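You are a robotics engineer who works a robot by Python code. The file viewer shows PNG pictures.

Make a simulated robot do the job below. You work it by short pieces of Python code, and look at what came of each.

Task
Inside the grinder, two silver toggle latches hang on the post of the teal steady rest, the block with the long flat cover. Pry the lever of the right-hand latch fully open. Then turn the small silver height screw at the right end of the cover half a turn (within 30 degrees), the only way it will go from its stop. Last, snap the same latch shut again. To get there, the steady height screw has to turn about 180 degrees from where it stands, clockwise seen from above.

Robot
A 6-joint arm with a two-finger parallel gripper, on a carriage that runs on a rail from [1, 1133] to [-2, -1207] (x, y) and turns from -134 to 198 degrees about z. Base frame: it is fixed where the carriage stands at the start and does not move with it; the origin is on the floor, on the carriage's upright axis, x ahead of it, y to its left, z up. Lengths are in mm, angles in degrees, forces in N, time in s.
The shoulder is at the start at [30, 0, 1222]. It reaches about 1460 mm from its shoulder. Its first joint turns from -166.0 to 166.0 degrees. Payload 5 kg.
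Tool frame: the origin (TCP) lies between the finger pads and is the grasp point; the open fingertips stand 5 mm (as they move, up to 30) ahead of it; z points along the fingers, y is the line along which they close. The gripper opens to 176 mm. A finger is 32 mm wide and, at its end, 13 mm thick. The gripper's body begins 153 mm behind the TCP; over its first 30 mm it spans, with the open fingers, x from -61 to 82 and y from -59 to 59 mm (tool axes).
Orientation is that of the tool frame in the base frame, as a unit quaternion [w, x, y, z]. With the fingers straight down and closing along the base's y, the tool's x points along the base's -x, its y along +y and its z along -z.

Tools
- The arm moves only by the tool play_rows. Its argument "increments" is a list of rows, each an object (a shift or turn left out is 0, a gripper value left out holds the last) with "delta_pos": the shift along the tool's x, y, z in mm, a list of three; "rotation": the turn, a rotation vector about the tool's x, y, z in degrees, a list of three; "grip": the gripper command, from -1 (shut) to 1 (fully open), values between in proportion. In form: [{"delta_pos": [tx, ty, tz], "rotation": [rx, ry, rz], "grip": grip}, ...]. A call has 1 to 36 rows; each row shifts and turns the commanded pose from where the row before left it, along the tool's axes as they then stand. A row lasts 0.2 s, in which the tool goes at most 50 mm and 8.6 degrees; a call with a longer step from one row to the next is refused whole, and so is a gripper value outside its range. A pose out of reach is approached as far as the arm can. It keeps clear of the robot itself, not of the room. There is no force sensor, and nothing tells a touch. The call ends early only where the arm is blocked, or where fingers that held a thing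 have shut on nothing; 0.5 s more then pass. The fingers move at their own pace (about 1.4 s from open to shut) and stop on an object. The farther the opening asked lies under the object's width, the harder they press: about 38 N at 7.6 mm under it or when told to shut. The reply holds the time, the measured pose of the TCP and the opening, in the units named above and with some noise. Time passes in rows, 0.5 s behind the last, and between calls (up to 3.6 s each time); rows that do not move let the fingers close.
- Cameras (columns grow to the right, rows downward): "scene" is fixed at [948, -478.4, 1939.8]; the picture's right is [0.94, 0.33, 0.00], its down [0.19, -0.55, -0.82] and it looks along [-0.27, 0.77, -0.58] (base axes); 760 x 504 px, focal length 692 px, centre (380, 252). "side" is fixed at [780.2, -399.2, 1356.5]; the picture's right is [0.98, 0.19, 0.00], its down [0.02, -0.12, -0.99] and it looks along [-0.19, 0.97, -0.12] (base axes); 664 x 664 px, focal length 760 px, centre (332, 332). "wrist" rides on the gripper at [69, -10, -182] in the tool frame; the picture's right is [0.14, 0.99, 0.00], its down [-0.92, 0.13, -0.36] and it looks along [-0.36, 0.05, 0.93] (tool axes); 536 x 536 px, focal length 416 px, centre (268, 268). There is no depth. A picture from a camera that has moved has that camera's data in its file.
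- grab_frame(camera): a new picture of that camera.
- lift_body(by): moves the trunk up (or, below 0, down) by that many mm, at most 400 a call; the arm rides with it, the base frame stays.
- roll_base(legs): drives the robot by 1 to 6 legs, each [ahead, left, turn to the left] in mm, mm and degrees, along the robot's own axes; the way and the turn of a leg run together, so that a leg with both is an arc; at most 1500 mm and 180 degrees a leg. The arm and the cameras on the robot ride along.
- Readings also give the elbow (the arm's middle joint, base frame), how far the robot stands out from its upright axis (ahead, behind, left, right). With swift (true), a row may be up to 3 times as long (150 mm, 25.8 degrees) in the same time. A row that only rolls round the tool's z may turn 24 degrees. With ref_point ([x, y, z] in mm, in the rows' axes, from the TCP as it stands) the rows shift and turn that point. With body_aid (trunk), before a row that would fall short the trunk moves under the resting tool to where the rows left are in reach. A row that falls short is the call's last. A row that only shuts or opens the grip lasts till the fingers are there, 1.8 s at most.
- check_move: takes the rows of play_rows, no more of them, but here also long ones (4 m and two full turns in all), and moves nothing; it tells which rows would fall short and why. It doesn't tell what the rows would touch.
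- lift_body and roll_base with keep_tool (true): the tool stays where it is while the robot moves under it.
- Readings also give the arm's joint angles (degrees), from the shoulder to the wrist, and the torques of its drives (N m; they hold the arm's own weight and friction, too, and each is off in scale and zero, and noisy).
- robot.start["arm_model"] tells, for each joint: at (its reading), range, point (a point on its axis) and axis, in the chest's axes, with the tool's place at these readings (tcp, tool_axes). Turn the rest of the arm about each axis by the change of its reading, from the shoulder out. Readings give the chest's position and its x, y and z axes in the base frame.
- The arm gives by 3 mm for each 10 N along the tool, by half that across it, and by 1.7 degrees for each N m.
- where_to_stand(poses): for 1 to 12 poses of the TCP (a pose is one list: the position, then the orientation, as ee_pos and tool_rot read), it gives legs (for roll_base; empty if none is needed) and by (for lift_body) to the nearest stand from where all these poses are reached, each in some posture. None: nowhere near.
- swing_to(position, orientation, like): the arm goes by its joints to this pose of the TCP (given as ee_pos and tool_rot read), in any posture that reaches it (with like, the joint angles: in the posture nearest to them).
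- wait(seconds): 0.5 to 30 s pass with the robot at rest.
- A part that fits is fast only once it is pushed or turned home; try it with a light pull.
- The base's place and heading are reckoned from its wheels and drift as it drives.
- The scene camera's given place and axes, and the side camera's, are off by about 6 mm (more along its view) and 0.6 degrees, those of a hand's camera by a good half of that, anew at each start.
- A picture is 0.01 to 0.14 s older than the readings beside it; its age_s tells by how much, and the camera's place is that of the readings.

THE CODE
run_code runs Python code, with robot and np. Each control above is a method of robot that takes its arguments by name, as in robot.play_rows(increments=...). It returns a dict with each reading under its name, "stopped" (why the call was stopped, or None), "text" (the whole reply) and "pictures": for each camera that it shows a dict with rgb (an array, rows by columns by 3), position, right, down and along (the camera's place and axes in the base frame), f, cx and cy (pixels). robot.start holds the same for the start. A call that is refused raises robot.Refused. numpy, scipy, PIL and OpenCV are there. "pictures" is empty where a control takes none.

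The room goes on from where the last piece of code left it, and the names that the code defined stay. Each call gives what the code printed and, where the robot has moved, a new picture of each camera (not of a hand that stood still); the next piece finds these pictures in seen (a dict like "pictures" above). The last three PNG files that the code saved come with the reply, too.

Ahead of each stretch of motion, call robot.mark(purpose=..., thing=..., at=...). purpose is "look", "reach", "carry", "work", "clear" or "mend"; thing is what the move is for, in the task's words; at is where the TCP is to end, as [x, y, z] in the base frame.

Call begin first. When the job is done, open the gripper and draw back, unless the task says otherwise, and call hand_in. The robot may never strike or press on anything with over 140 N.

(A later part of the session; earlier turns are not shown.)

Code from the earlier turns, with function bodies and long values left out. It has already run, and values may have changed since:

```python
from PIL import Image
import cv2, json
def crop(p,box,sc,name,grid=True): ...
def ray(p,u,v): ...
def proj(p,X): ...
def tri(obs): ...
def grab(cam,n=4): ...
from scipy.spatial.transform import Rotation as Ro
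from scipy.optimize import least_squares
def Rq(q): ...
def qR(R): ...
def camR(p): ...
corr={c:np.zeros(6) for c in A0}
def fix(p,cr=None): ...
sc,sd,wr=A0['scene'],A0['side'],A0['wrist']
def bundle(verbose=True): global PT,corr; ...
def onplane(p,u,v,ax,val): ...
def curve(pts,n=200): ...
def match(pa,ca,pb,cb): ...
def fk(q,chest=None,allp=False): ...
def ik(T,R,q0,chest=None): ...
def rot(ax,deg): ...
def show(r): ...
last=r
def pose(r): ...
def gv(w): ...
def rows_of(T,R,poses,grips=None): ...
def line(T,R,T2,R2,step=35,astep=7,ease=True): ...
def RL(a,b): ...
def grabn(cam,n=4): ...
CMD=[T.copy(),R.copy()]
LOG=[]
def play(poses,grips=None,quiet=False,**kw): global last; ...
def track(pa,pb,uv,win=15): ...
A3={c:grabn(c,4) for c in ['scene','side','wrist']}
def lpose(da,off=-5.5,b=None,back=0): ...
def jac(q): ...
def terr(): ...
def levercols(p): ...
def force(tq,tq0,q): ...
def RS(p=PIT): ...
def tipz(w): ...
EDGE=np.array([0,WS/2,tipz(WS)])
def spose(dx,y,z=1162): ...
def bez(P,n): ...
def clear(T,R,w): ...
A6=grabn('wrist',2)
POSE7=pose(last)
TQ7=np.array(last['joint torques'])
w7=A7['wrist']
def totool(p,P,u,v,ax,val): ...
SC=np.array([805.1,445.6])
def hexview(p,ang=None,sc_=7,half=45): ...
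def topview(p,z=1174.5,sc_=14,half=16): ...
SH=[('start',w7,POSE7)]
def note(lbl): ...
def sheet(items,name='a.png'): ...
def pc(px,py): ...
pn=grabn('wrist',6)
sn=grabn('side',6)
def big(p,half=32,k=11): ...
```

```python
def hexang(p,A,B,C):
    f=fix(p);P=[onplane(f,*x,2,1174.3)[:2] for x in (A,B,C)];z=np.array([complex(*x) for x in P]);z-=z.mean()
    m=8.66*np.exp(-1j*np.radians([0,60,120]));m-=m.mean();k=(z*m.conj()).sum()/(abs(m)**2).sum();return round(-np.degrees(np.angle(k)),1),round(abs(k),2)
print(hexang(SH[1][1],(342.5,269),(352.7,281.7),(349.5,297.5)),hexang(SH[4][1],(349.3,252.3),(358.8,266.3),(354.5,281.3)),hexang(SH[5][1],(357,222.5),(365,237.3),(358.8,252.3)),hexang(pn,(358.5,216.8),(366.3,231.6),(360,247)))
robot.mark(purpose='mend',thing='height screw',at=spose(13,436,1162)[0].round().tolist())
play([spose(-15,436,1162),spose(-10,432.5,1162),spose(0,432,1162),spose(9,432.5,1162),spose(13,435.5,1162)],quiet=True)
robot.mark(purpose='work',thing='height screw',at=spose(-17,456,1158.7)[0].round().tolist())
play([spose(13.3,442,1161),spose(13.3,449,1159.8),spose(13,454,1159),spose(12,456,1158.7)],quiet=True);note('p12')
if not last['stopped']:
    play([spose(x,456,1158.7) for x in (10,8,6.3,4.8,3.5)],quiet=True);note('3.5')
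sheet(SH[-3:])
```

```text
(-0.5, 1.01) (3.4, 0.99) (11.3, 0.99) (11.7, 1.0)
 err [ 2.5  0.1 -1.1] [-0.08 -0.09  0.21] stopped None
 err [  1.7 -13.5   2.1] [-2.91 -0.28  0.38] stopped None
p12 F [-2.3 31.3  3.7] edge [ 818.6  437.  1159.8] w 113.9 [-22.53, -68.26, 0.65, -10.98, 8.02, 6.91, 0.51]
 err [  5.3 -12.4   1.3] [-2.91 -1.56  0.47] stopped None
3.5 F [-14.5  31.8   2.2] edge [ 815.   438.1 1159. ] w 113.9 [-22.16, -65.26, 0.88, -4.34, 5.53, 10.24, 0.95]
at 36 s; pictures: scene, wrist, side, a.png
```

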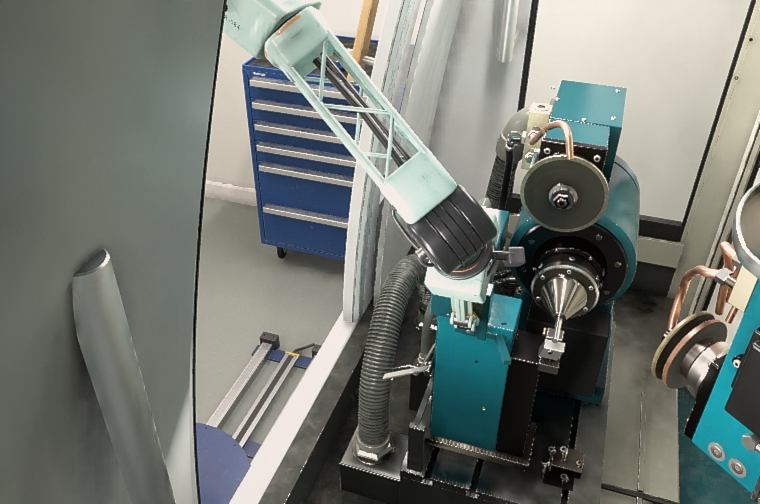

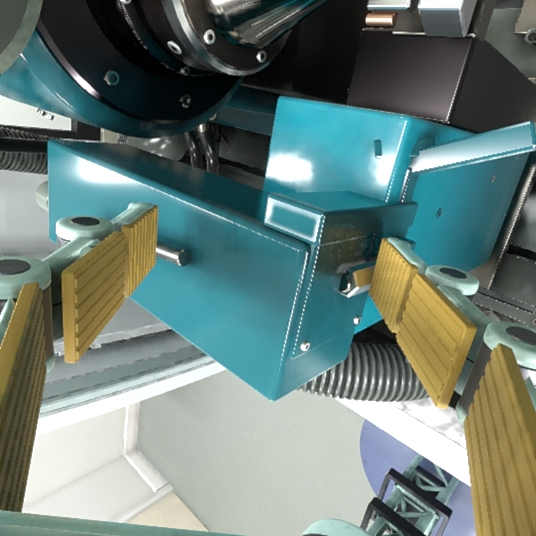

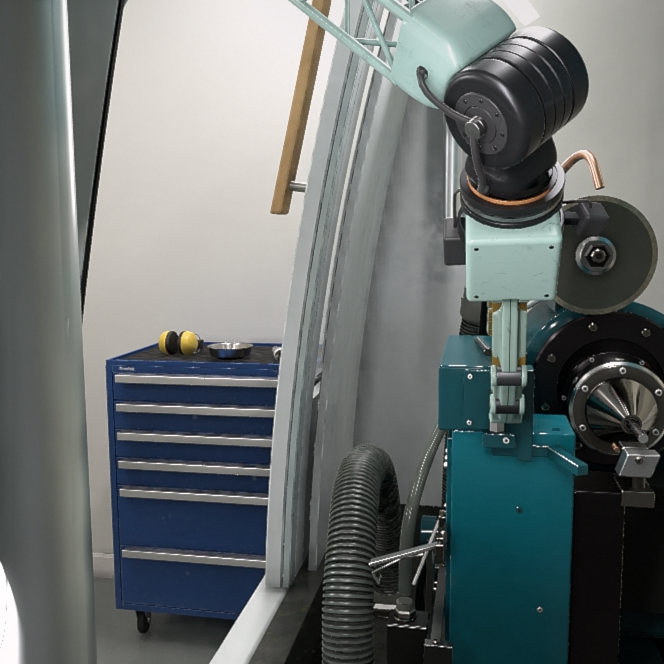

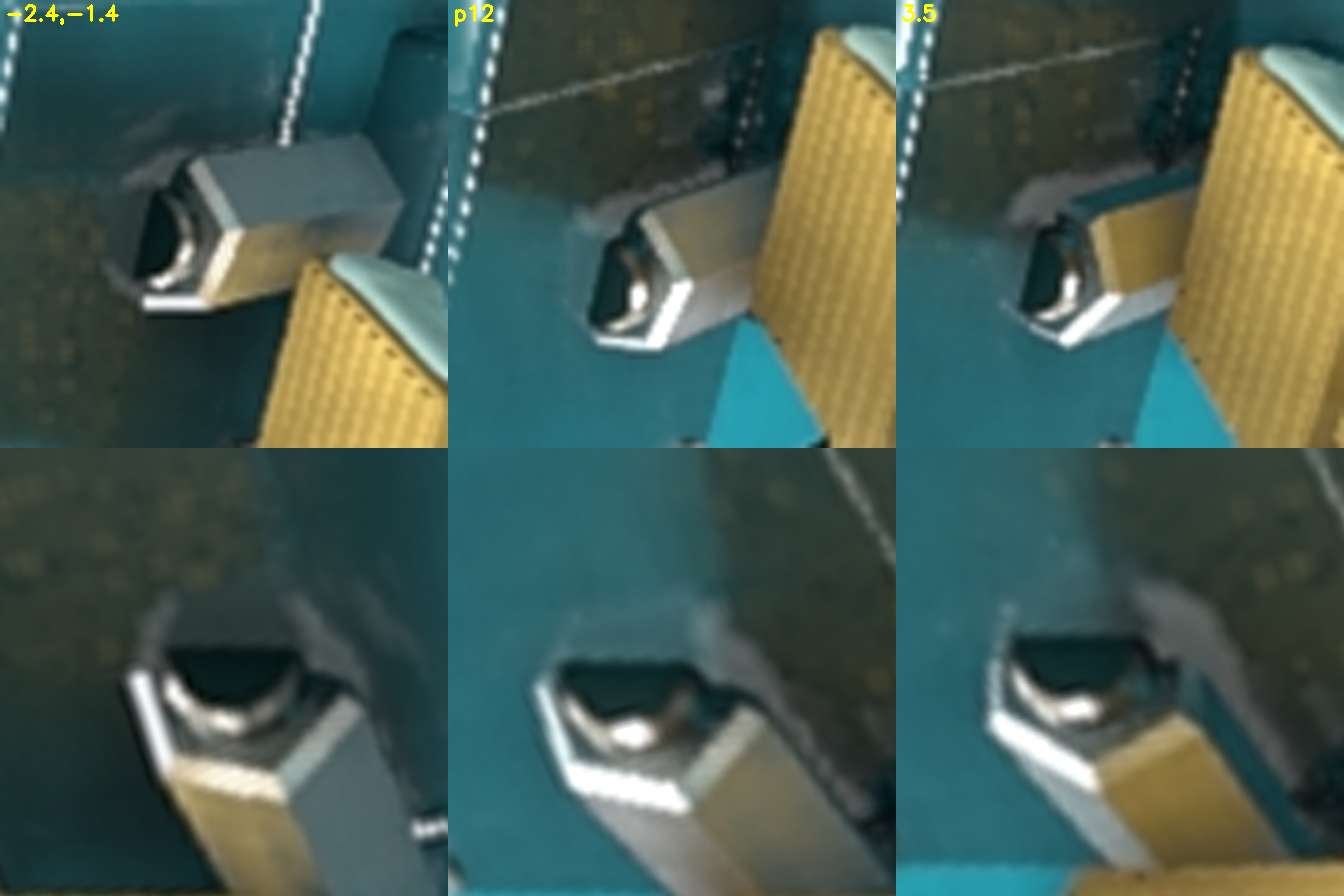

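```python
note('3.5b')
x=3.5
for k in range(3):
    play([spose(x-i,min(458.5,456+i*1.3+10*k),1158.3) for i in (1,2,3,4,5)],quiet=True);x-=5;note(x)
    if last['stopped']: break
sheet(SH[-4:])
```

```text
3.5b F [-14.5  31.8   2.2] edge [ 815.   438.1 1159. ] w 113.9 [-22.16, -65.26, 0.88, -4.34, 5.53, 10.24, 0.95]
 err [  5.7 -14.3   2. ] [-3.27 -1.83  0.23] stopped None
-1.5 F [-16.9  36.4   5.5] edge [ 810.6  438.  1159.2] w 114.9 [-25.46, -66.32, 1.05, -3.87, 6.41, 12.2, 1.05]
 err [  6.3 -13.4   0.2] [-3.27 -1.58  0.21] stopped None
-6.5 F [-17.   34.5   4.6] edge [ 805.9  439.  1157.5] w 114.4 [-23.47, -65.86, 1.49, -3.09, 5.98, 11.78, 0.93]
 err [  4.8 -14.6   1.6] [-3.27 -1.81 -0.13] stopped None
-11.5 F [-16.5  35.    3.1] edge [ 799.5  437.8 1158.9] w 114.4 [-23.89, -63.99, 0.73, -3.29, 5.66, 11.63, 0.76]
at 40 s; pictures: scene, wrist, side, a.png
```

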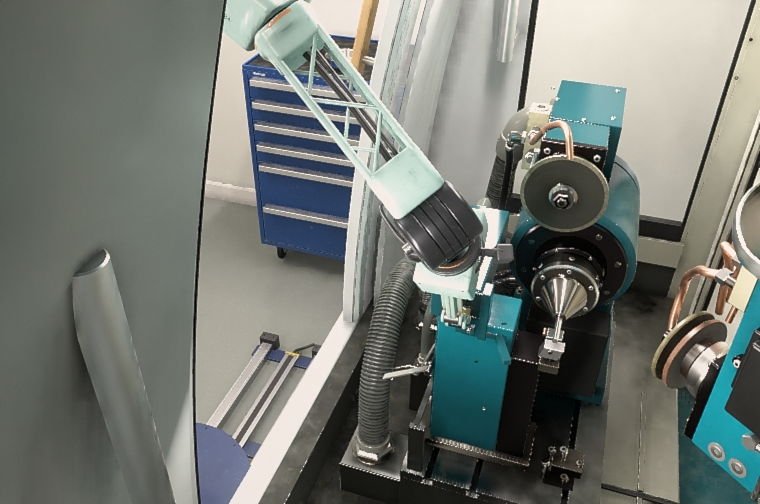

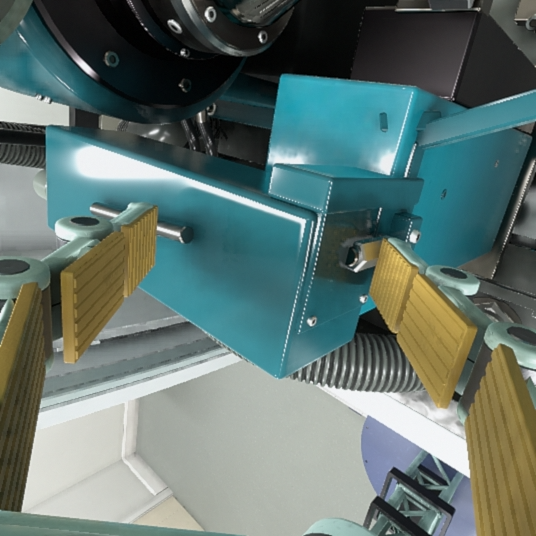

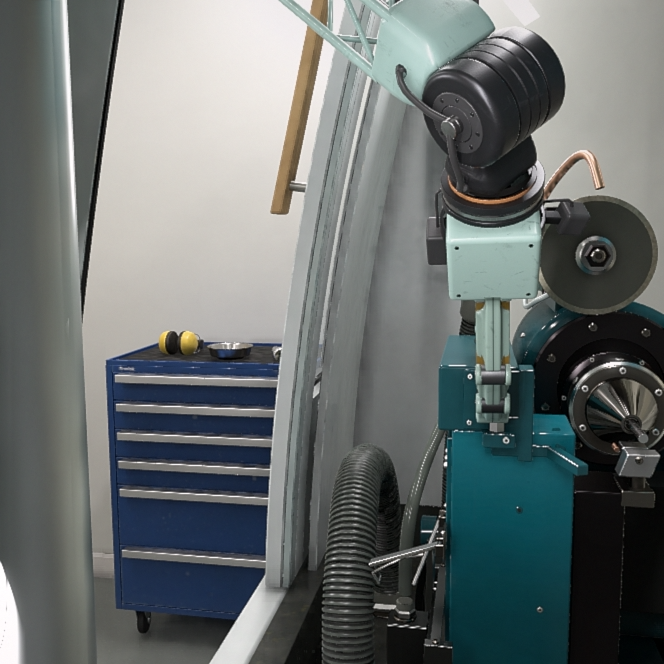

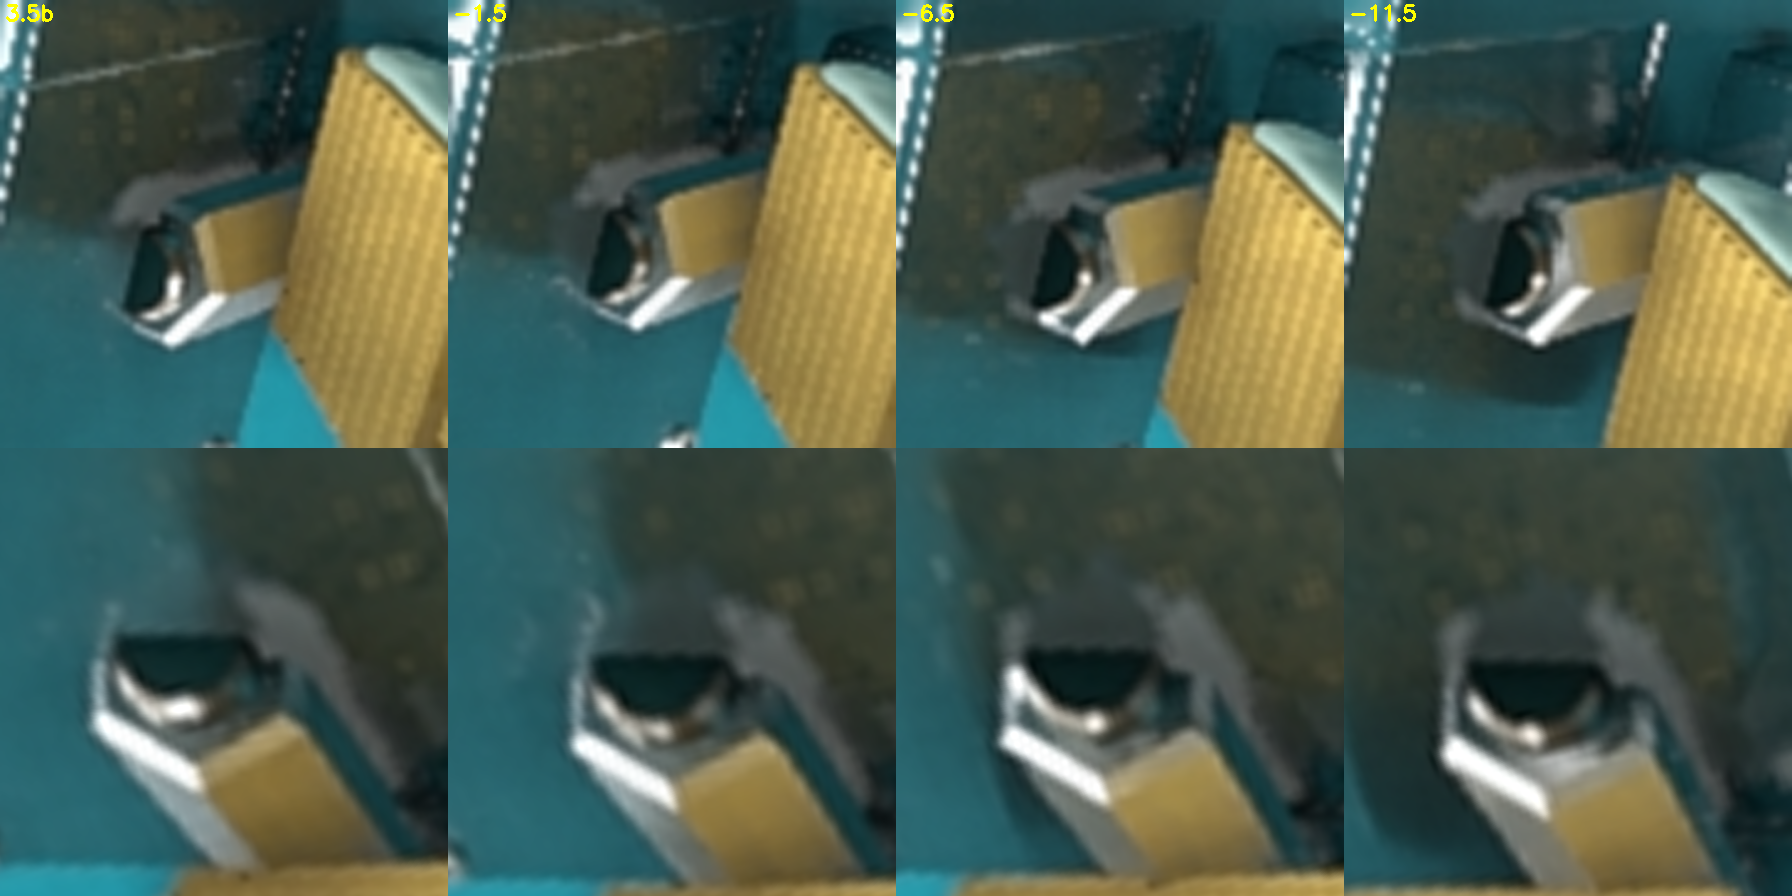

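```python
sn=grabn('side',8);scn=grabn('scene',8)
fd=fix(sd);fs=fix(sc)
yt=PT['R tip near'][1];print(PT['R tip near'],PT['br tl'],PT['br tr'])
a0=onplane(fd,408.5,621,1,yt);a1=onplane(fd,368.3,564.3,1,yt);Hh=(PT['br tl']+PT['br tr'])/2-[0,0,6.5]
for a in (a0,a1): print(a,np.degrees(np.arctan2(Hh[0]-a[0],Hh[2]-a[2])),np.hypot(*(a-Hh)[[0,2]]))
crop(scn,(360,345,440,405),13,'a.png')
crop(sn,(350,525,455,605),10,'b.png')
# pose refinement of every screw snapshot against tracked static features
g=lambda p:cv2.cvtColor(p['rgb'],cv2.COLOR_RGB2GRAY)
ref=SH[4][1];mask=np.zeros((536,536),np.uint8);mask[10:190,40:526]=255;mask[300:350,295:365]=255;mask[370:440,150:400]=255;mask[420:500,90:350]=255;mask[225:260,170:200]=255
f0=cv2.goodFeaturesToTrack(g(ref),120,0.01,9,mask=mask)[:,0]
tr=[];ok=np.ones(len(f0),bool)
for l,p,_ in SH:
    a,st,_e=cv2.calcOpticalFlowPyrLK(g(ref),g(p),f0,None,winSize=(13,13),maxLevel=3);b,_s,_e=cv2.calcOpticalFlowPyrLK(g(p),g(ref),a,None,winSize=(13,13),maxLevel=3)
    a[np.linalg.norm(b-f0,axis=1)>.4]=np.nan;tr.append(a)
tr=np.array(tr);ok=np.isfinite(tr[:,:,0]).sum(0)>=9;tr=tr[:,ok];print(ok.sum())
FP=[fix(p) for _,p,_ in SH];RC=[camR(f) for f in FP];n=len(SH);m=tr.shape[1]
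X0=np.array([tri([(FP[i],*tr[i,j]) for i in range(n) if np.isfinite(tr[i,j,0])])[0] for j in range(m)])
d0=np.array([ray(FP[4],*tr[4,j])[1] for j in range(m)]);rho0=1000/np.clip(np.linalg.norm(X0-FP[4]['position'],axis=1),150,3000)
def dark(p,uv):
    u,v=np.round(uv).astype(int);G=g(p).astype(float);w=cv2.GaussianBlur(G,(0,0),1.0)-cv2.GaussianBlur(G,(0,0),3);W=w[v-7:v+8,u-7:u+8];W=cv2.resize(W,None,fx=10,fy=10,interpolation=cv2.INTER_CUBIC);j,i=np.unravel_index(W.argmin(),W.shape);return np.array([u-7+(i+.5)/10-.5,v-7+(j+.5)/10-.5])
BO=np.array([[dark(p,proj(FP[i],PT[k])) for k in('bolt1','bolt2')] for i,(_,p,_) in enumerate(SH)]);BX=np.array([PT['bolt1'],PT['bolt2']])
def res(x):
    D=x[:6*n].reshape(n,6);X=FP[4]['position']+D[4,:3]+(d0@Ro.from_rotvec(np.radians(D[4,3:])).as_matrix().T)*1000/x[6*n:,None];r=[(D/[.7,.7,.7,.15,.15,.15]).ravel()]
    for i in range(n):
        Rr=Ro.from_rotvec(np.radians(D[i,3:])).as_matrix()@RC[i];c=(np.r_[X,BX]-FP[i]['position']-D[i,:3])@Rr;uv=268+FP[i]['f']*c[:,:2]/c[:,2:]
        r.append(np.nan_to_num((uv-np.r_[tr[i],BO[i]])/.25).ravel())
    return np.concatenate(r)
o=least_squares(res,np.r_[np.zeros(6*n),rho0],loss='soft_l1',max_nfev=60);o=least_squares(res,o.x,loss='cauchy',max_nfev=40);D=o.x[:6*n].reshape(n,6)
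ws=[109.9,111.5,111.9,111.6,112.8,111.4,111.4,113.9,113.9,113.9,114.9,114.4,114.4]
for i,(l,p,P) in enumerate(SH):
    dR=Ro.from_rotvec(np.radians(D[i,3:])).as_matrix()
    E=[FP[i]['position']+D[i,:3]+dR@(P[0]+P[1]@[xx,ws[i]/2+1.5,25]-FP[i]['position']) for xx in(-14.6,16.3)]
    k=(SC[0]-E[0][0])/(E[1][0]-E[0][0]);print(l,'corner x',round(E[1][0]-SC[0],1),'edge at axis',(E[0]+k*(E[1]-E[0])).round(2))
```

```text
[711.49157402 412.26207968 925.45418003] [ 739.36370417  441.95509065 1005.19496777] [ 748.14760632  442.18772725 1005.17205097]
[711.9 412.3 925.3] 23.46558188224411 79.9995138632746
[666.4 412.3 988.3] 82.35484125919851 78.04943731797309
57
start corner x 25.5 edge at axis [ 805.1   421.29 1162.63]
press corner x 25.7 edge at axis [ 805.1   435.58 1159.56]
9 corner x 25.8 edge at axis [ 805.1   436.43 1161.59]
5.5 corner x 23.9 edge at axis [ 805.1   434.66 1159.32]
-2 corner x 16.7 edge at axis [ 805.1   436.73 1157.69]
0,-1.8 corner x 2.2 edge at axis [ 805.1   436.1  1160.24]
-2.4,-1.4 corner x -3.5 edge at axis [ 805.1   435.98 1160.9 ]
p12 corner x 28.4 edge at axis [ 805.1   437.   1160.31]
3.5 corner x 24.2 edge at axis [ 805.1   437.1  1157.79]
3.5b corner x 24.2 edge at axis [ 805.1   437.11 1157.75]
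-1.5 corner x 18.0 edge at axis [ 805.1   437.89 1158.86]
-6.5 corner x 14.8 edge at axis [ 805.1   438.38 1157.7 ]
-11.5 corner x 8.8 edge at axis [ 805.1   438.12 1159.21]
at 40 s; pictures: a.png, b.png
```

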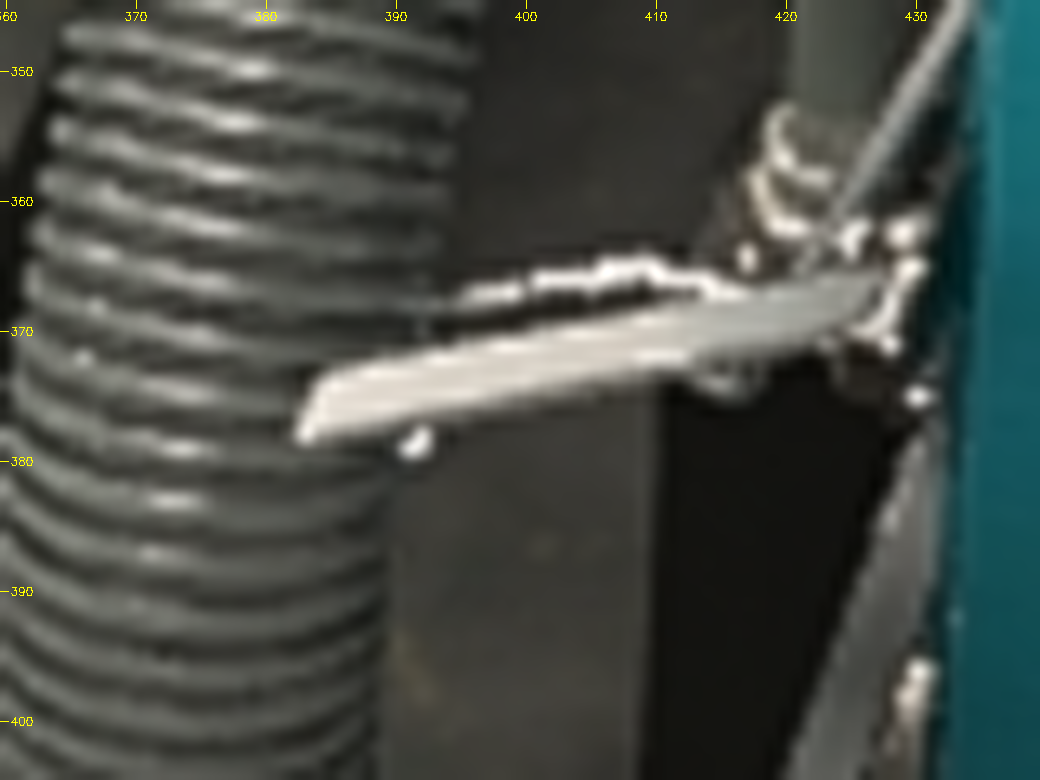

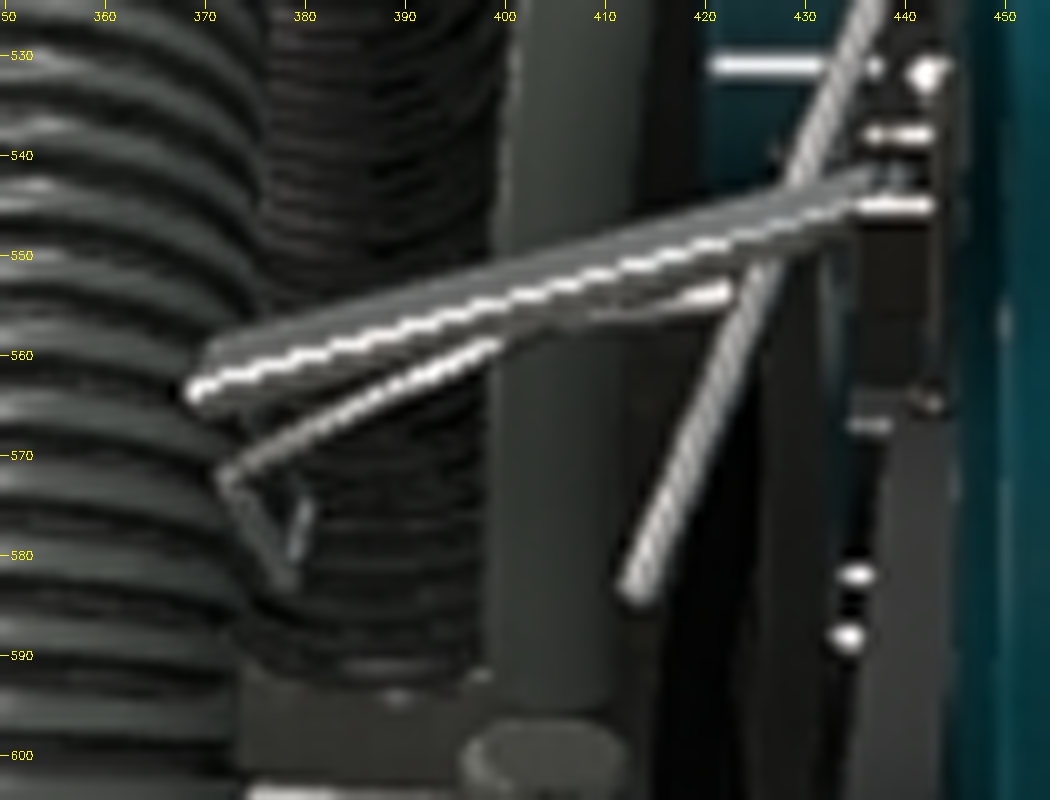

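```python
bc=tri([(fd,371.8,572),(fs,391.5,368.5)]);bh=tri([(fd,378.3,583),(fs,391.3,378.7)]);print(bc,bh)
f6=fix(A6);print('in A6',proj(f6,bc[0]),proj(f6,bh[0]))
im=cv2.resize(A6['rgb'][60:420,160:520],None,fx=3,fy=3,interpolation=cv2.INTER_CUBIC)
crop(A6,(160,60,520,420),3,'a.png')
pn=grabn('wrist',8)
Image.fromarray(np.vstack([np.hstack([big(SH[7][1]),big(SH[8][1])]),np.hstack([big(SH[11][1]),big(pn)])])).save('b.png')
crop(A3['wrist'],(80,0,260,300),3,'c.png')
```

```text
(array([662.7, 478.5, 949.1]), [array([1.2, 0.4]), array([-0.7, -0.3])]) (array([672.5, 451.6, 948.8]), [array([-0.1, -0. ]), array([0.1, 0. ])])
in A6 [319.94544674 230.39437445] [326.89148552 245.37972509]
at 40 s; pictures: a.png, b.png, c.png
```

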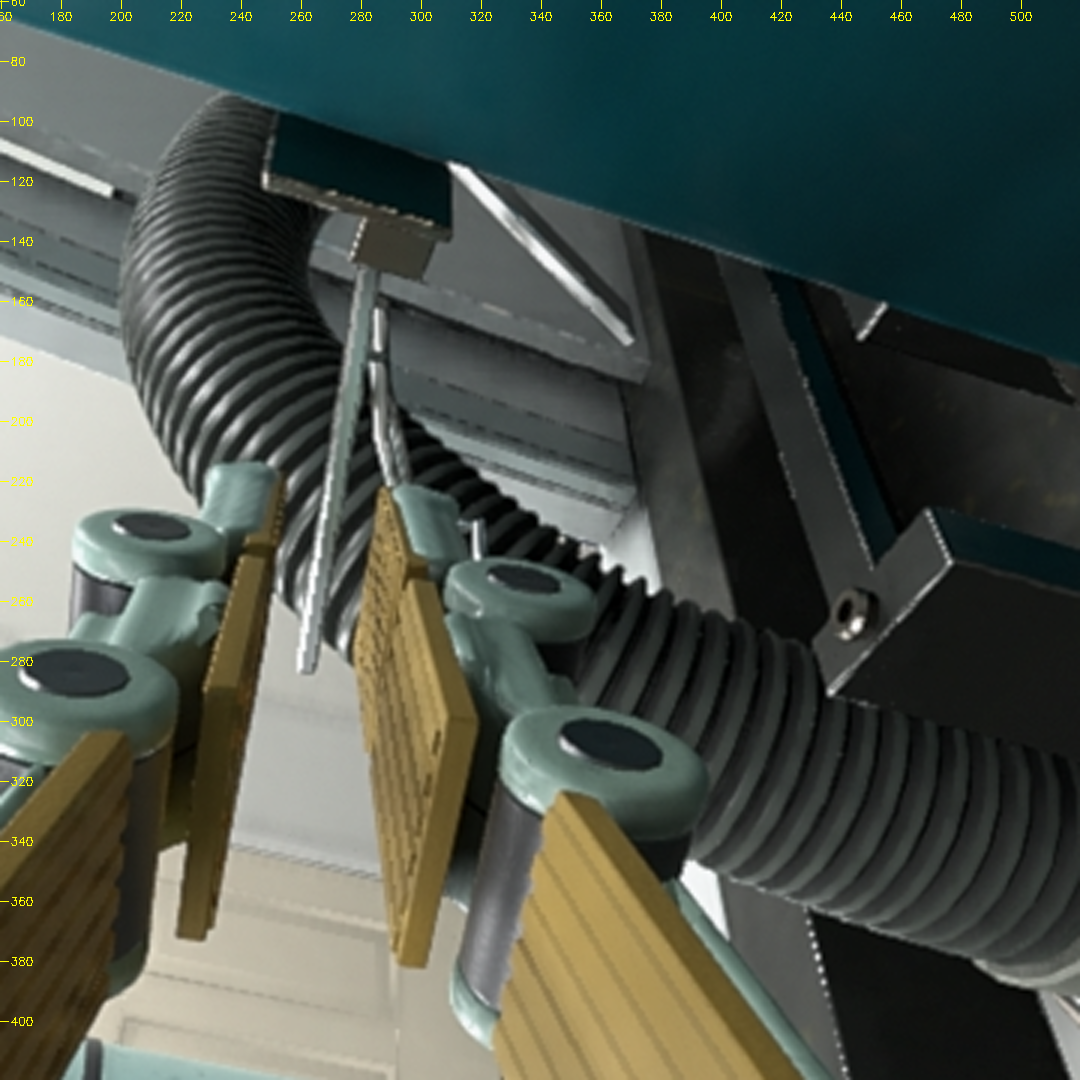

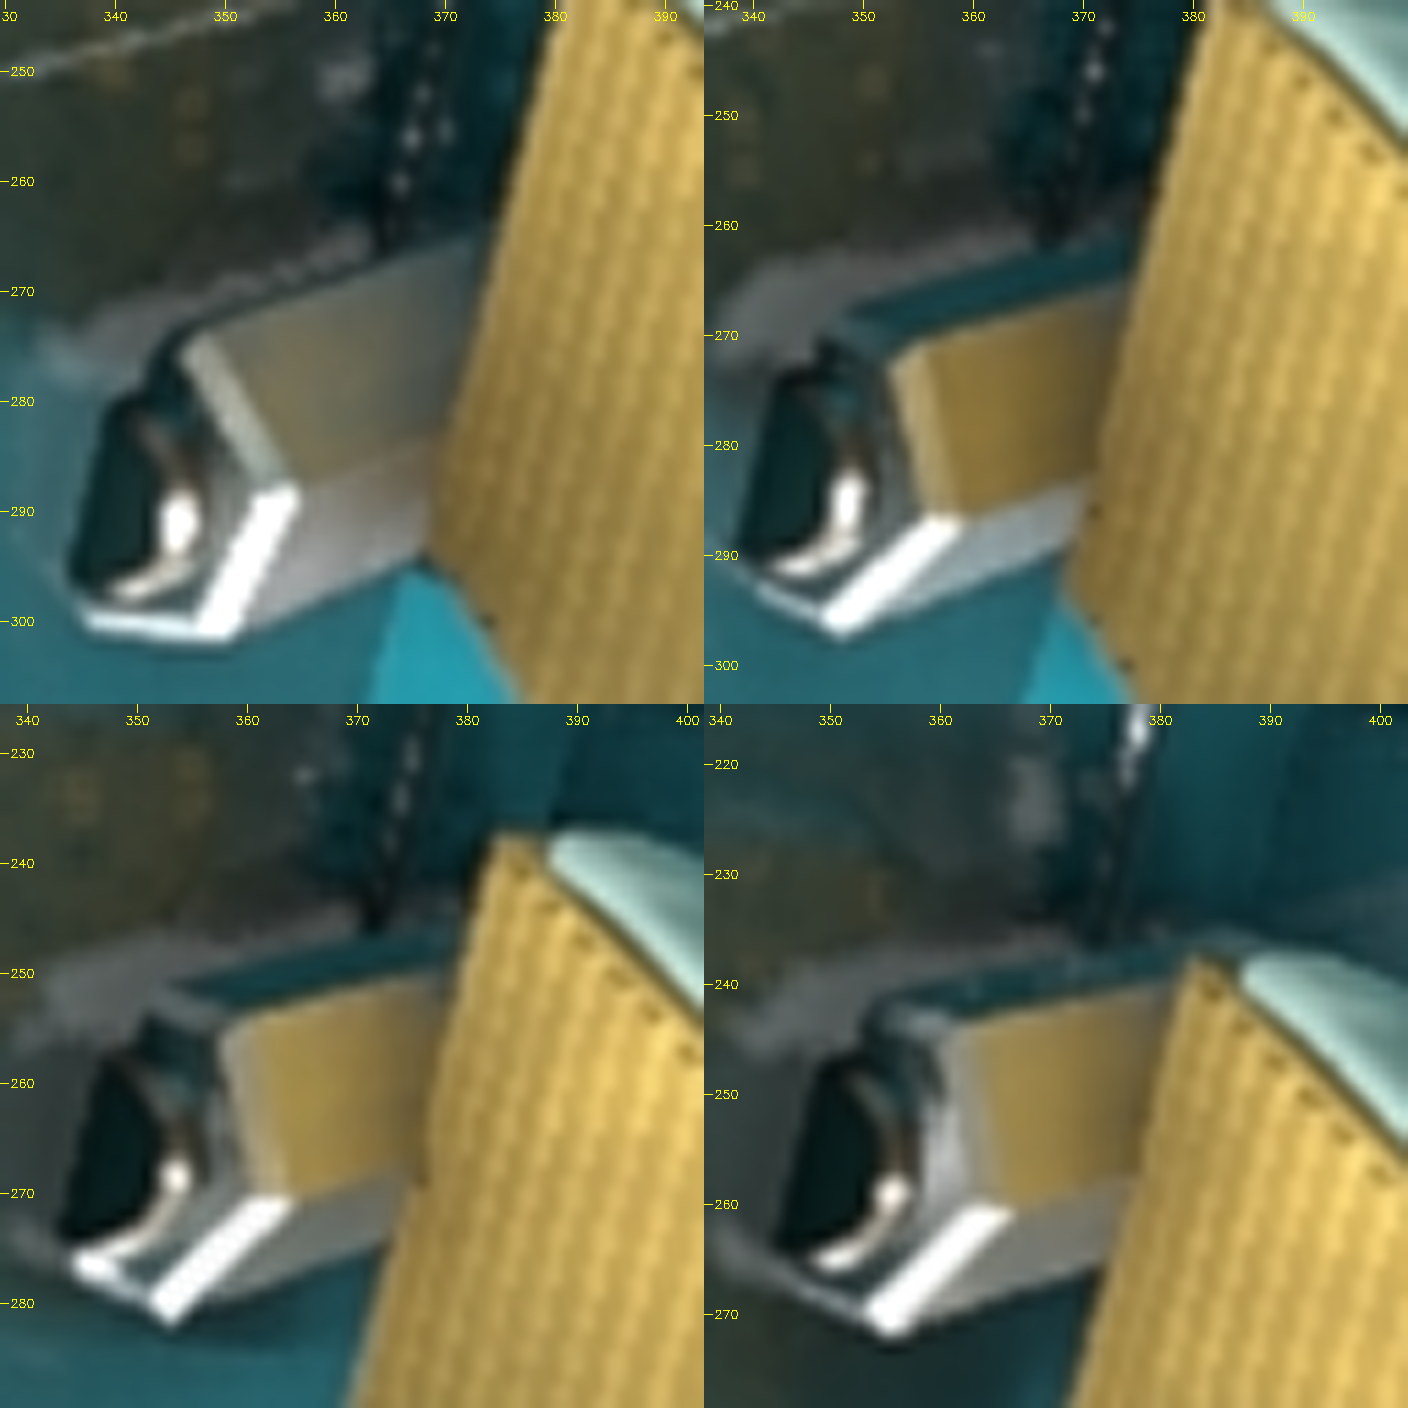

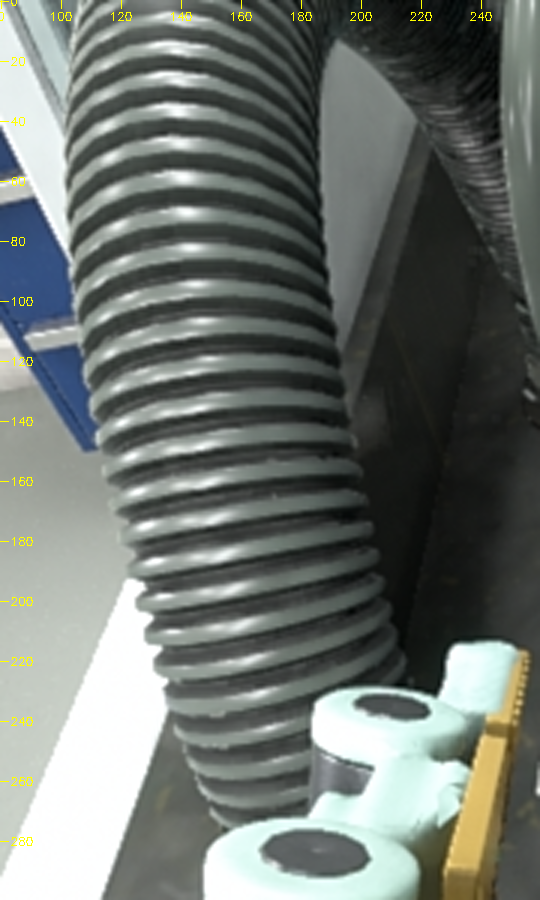

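```python
from scipy.ndimage import map_coordinates
def padedge(p):
    # lower pad's tip edge from its colour, clear of the screw; returns a point on it in the camera frame
    im=p['rgb'].astype(float);yl=(im[...,0]+im[...,1])/2-im[...,2];L=im[...,0];us=[]
    for v in range(242,292):
        u0=379.5-(v-236.5)*0.253;uu=np.arange(u0-7,u0+7,.1);pr=map_coordinates(L,[np.full_like(uu,v),uu],order=1);a,b=pr[:25].mean(),pr[-25:].mean()
        if a<75 and b>140: us.append(uu[np.argmax(pr>(a+b)/2)]-u0)
    return np.median(us)
Rtc=POSE7[1].T@camR(fix(w7));ptc=np.array([69,-10,-182.])+Rtc@corr['wrist'][:3]
def campt(u,v):
    d=np.array([(u-268)/415.6,(v-268)/415.6,1]);return d*(25-ptc[2])/(Rtc@d)[2]
for i,(l,p,P) in enumerate(SH):
    du=padedge(p);Rr=Ro.from_rotvec(np.radians(D[i,3:])).as_matrix()@RC[i]
    E=[FP[i]['position']+D[i,:3]+Rr@campt(u+du,v+.14*(du+2)) for u,v in((365.7,291),(379.5,236.5))]
    k=(SC[0]-E[0][0])/(E[1][0]-E[0][0]);print(l,round(du,2),'corner x',round(E[1][0]-SC[0],1),'edge at axis',(E[0]+k*(E[1]-E[0])).round(2),D[i].round(2))
```

```text
start -2.0 corner x 25.4 edge at axis [ 805.1   421.52 1162.2 ] [-2.13 -1.44  0.02 -0.08  0.12  0.02]
press -0.05 corner x 25.0 edge at axis [ 805.1   435.41 1160.46] [-0.95 -1.34 -0.57  0.04  0.12 -0.03]
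9 0.1 corner x 24.1 edge at axis [ 805.1   435.39 1160.47] [-1.82 -0.    1.57 -0.03  0.06 -0.05]
5.5 0.2 corner x 20.8 edge at axis [ 805.1   435.28 1160.49] [-0.32 -1.37  0.47 -0.05  0.16  0.04]
-2 1.5 corner x 15.5 edge at axis [ 805.1   435.55 1159.5 ] [-1.98 -1.05 -1.11  0.07  0.02 -0.02]
0,-1.8 -0.5 corner x -0.7 edge at axis [ 805.1   434.99 1161.9 ] [-0.58 -0.87 -0.02  0.01  0.16  0.1 ]
-2.4,-1.4 -0.6 corner x -3.7 edge at axis [ 805.1   435.3  1161.82] [-3.58  0.18  0.49 -0.16  0.14  0.12]
p12 2.6 corner x 25.8 edge at axis [ 805.1   436.05 1159.68] [-0.04  0.19  0.43 -0.02  0.15  0.01]
3.5 2.6 corner x 22.2 edge at axis [ 805.1   436.9  1159.58] [-0.97 -0.44 -0.86 -0.12  0.05  0.04]
3.5b 2.6 corner x 22.3 edge at axis [ 805.1   436.91 1159.54] [-0.9  -0.41 -0.91 -0.12  0.06  0.05]
-1.5 3.4 corner x 18.6 edge at axis [ 805.1   436.7  1159.46] [-2.46  0.19 -0.28 -0.03  0.09  0.1 ]
-6.5 3.0 corner x 13.2 edge at axis [ 805.1   436.87 1159.72] [-1.08 -0.66  0.04  0.02  0.09  0.06]
-11.5 2.8 corner x 7.8 edge at axis [ 805.1   436.86 1159.95] [-0.61  0.47  0.02 -0.01  0.07  0.16]
at 40 s; pictures: none, as the robot has not moved
```

```python
print(hexang(SH[7][1],(348.3,273.7),(357,287.7),(350.5,301.7)),hexang(pn,(362,243.5),(366.5,260.5),(356,272)))
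AX=np.array([*SC,0])
def ypose(dx,y,g,z=None):
    z=1162-0.17*max(0,y-436.8) if z is None else z
    t,r_=spose(dx,y,z);Q=rot('z',-g);return AX+Q@(t-AX),Q@r_
test=[ypose(-9,458.5,15),ypose(10,458.5,-15),ypose(0,458.5,31)]
print(robot.check_move(increments=rows_of(*CMD,test))['text'])
q=last['joint angles']
for t,r_ in test: q,_=ik(t,r_,q);print(q.round(),fk(q,allp=True)[2][[3,5]].round().tolist())
robot.mark(purpose='work',thing='height screw',at=test[0][0].round().tolist())
play([ypose(dx,458.5,g_) for dx,g_ in [(-11,1.5),(-10.4,4.5),(-9.8,7.5),(-9.3,10.5),(-9,13.3),(-9,15)]],quiet=True);note('yaw15')
sheet(SH[-2:])
```

```text
(9.9, 0.99) (28.1, 1.0)
every row is in reach
[ 18.  32.   0. 103.  53.  62. 144.] [[394.0, 365.0, 1750.0], [743.0, 254.0, 1450.0]]
[ 15.  40.   0.  85.  38.  83. 135.] [[471.0, 361.0, 1687.0], [865.0, 253.0, 1450.0]]
[ 17.  29.   0. 109.  63.  50. 148.] [[367.0, 377.0, 1770.0], [700.0, 274.0, 1450.0]]
 err [  0.3 -15.2   1.7] [-3.26  0.06 -0.34] stopped None
yaw15 F [-1.  37.7  2.2] edge [ 798.5  439.4 1158.9] w 114.4 [-26.0, -62.81, 1.12, -9.84, 7.39, 9.7, 0.55]
at 42 s; pictures: scene, wrist, side, a.png
```

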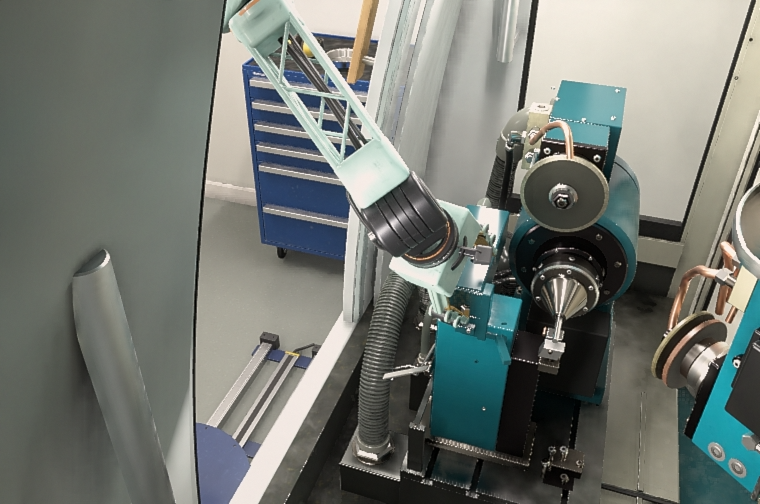

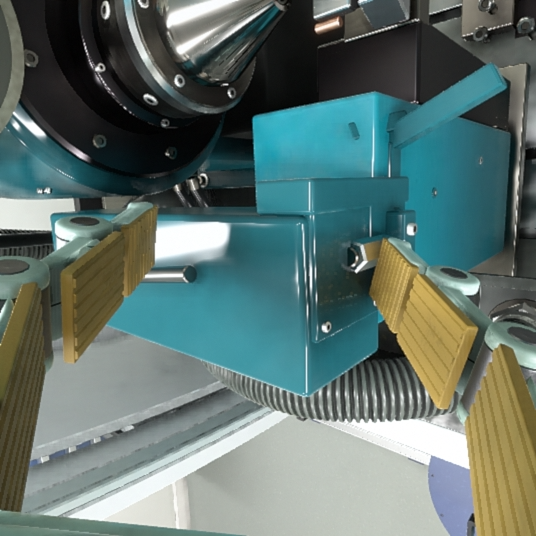

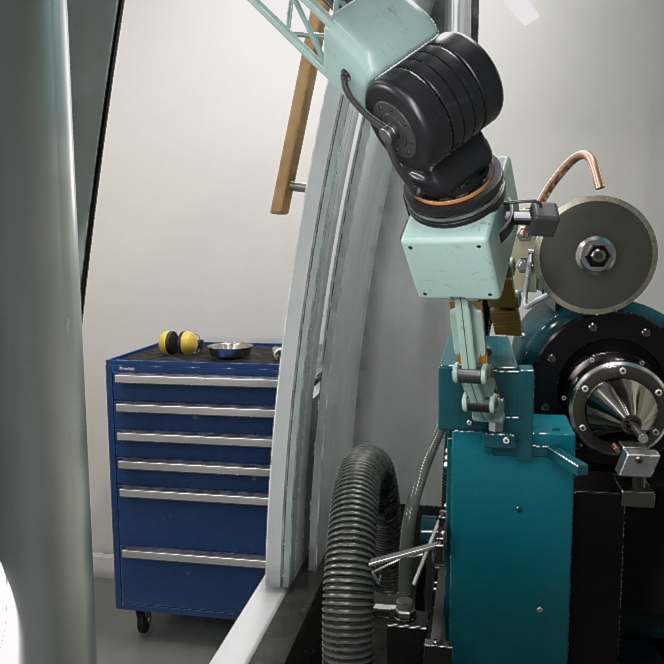

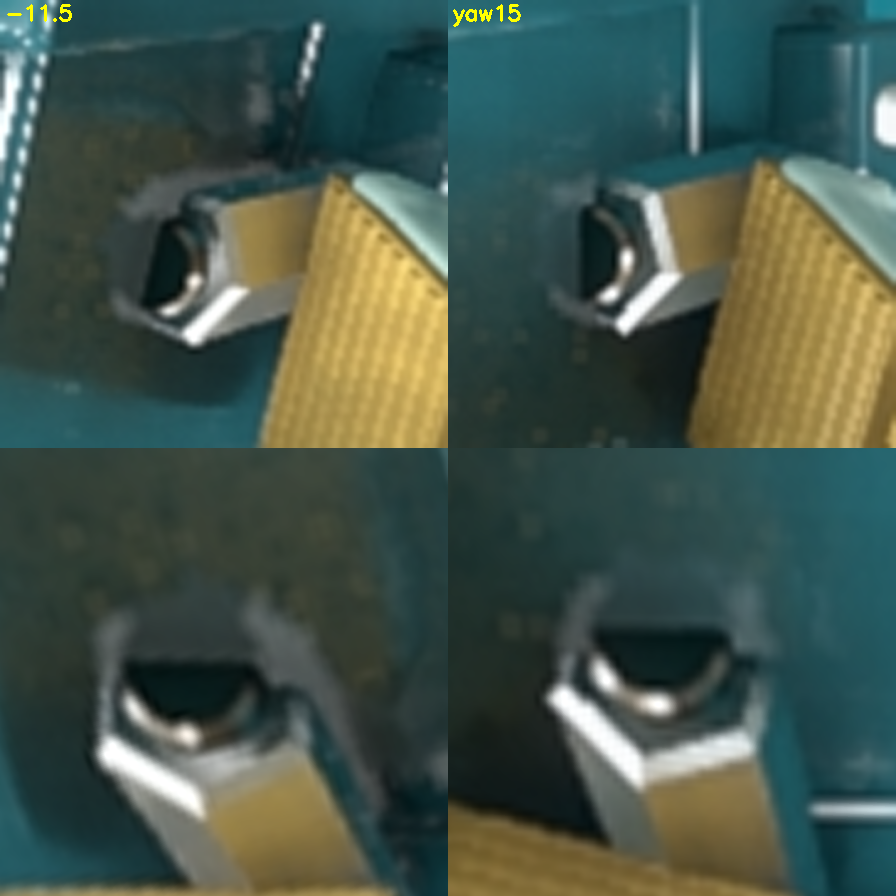

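```python
def reset(dx0,g0,g1=-14,dx1=10):
    P=[ypose(dx0+3.5,447,g0),ypose(dx0+6,436,g0)]
    for k in (.12,.35,.62,.86): P.append(ypose(dx0+6+(dx1-dx0-6)*k,432,g0+(g1-g0)*k))
    P+=[ypose(dx1,435,g1),ypose(dx1,442,g1),ypose(dx1,450,g1),ypose(dx1-1,456,g1)]
    P+=[ypose(dx1-d,458.5,g1) for d in (3,5,7,8.7,10.2,11.5)]
    return P
def swing(dx,g0,g1):
    n=int(np.ceil(abs(g1-g0)/4.5));w=np.r_[.5,np.ones(n-1),.5];return [ypose(dx,458.5,g0+(g1-g0)*k) for k in np.cumsum(w)/w.sum()]
robot.mark(purpose='work',thing='height screw',at=ypose(-1.5,458.5,17)[0].round().tolist())
play(reset(-9,15),quiet=True);note('roll2')
if not last['stopped']:
    play(swing(-1.5,-14,17),quiet=True);note('swing2')
sheet(SH[-3:])
```

```text
err [  6.9 -12.6   1.1] [-3.03 -2.24  0.41] stopped None
roll2 F [-23.7  31.1   6.4] edge [ 809.9  439.2 1158.5] w 114.4 [-21.49, -69.22, 0.68, -2.38, 5.84, 12.08, 0.83]
 err [  1.2 -14.2   1.1] [-3.98 -0.11  0.65] stopped None
swing2 F [ 0.5 38.5  1.8] edge [ 807.6  437.7 1158.6] w 114.4 [-26.17, -61.5, 0.34, -9.51, 8.02, 9.67, 0.58]
at 47 s; pictures: scene, wrist, side, a.png
```

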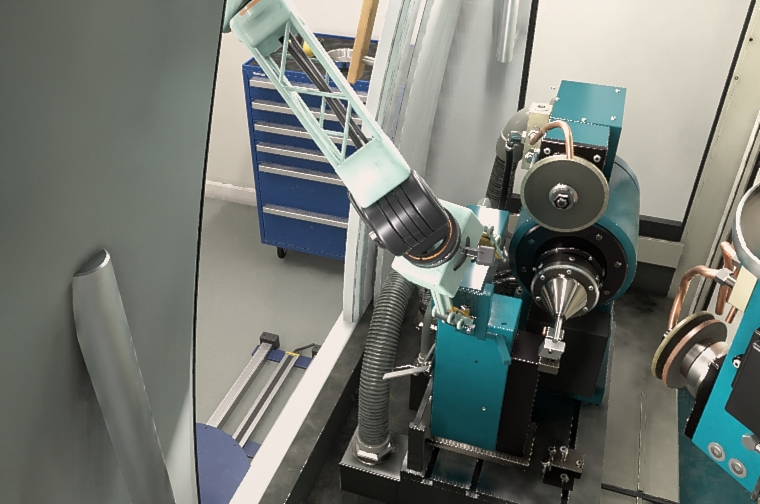

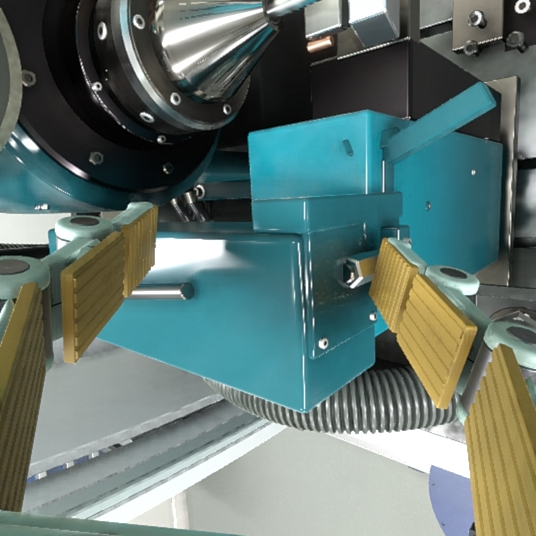

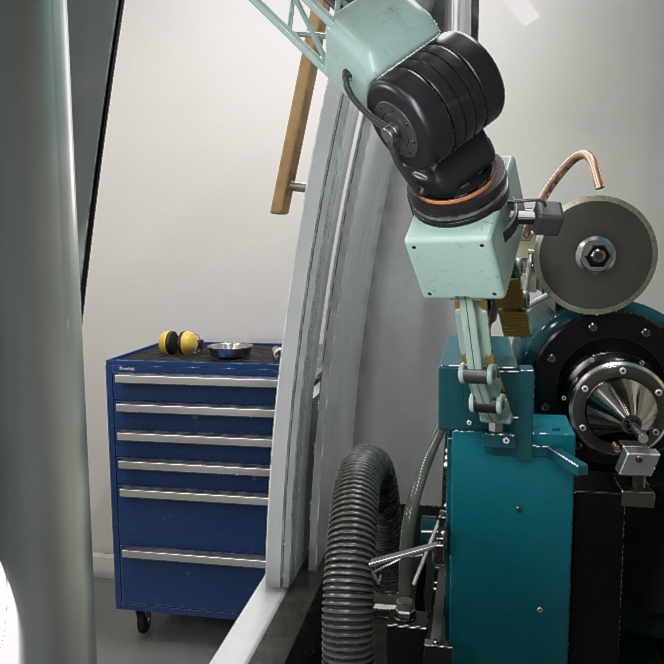

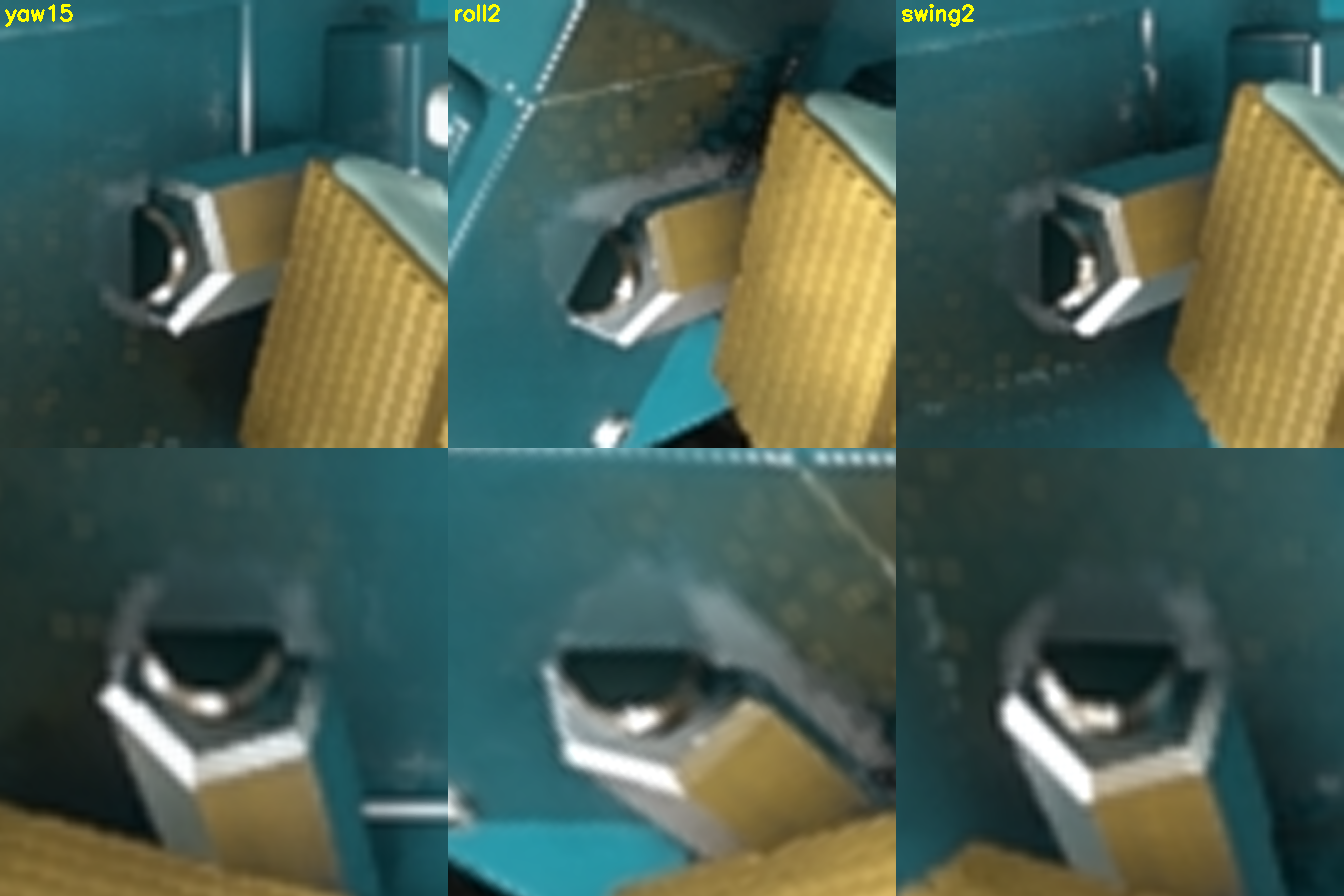

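```python
robot.mark(purpose='work',thing='height screw',at=ypose(-.5,458.5,30)[0].round().tolist())
play(reset(-1.5,17,-13,11),quiet=True);note('roll3')
if not last['stopped']:
    play(swing(-.5,-13,30),quiet=True);note('swing3')
sheet(SH[-3:]+SH[:1])
```

```text
err [  7.6 -13.3   1.3] [-3.27 -2.01  0.25] stopped None
roll3 F [-19.   32.6   3.9] edge [ 811.4  438.5 1158.6] w 114.8 [-22.91, -67.38, 0.9, -3.79, 6.45, 10.69, 0.72]
 err [ -2.7 -13.1   1.1] [-3.78  0.57  0.44] stopped None
swing3 F [13.  37.3 -3.3] edge [ 806.   437.8 1158.4] w 114.8 [-25.32, -55.65, 0.86, -15.47, 7.61, 8.26, 0.73]
at 53 s; pictures: scene, wrist, side, a.png
```

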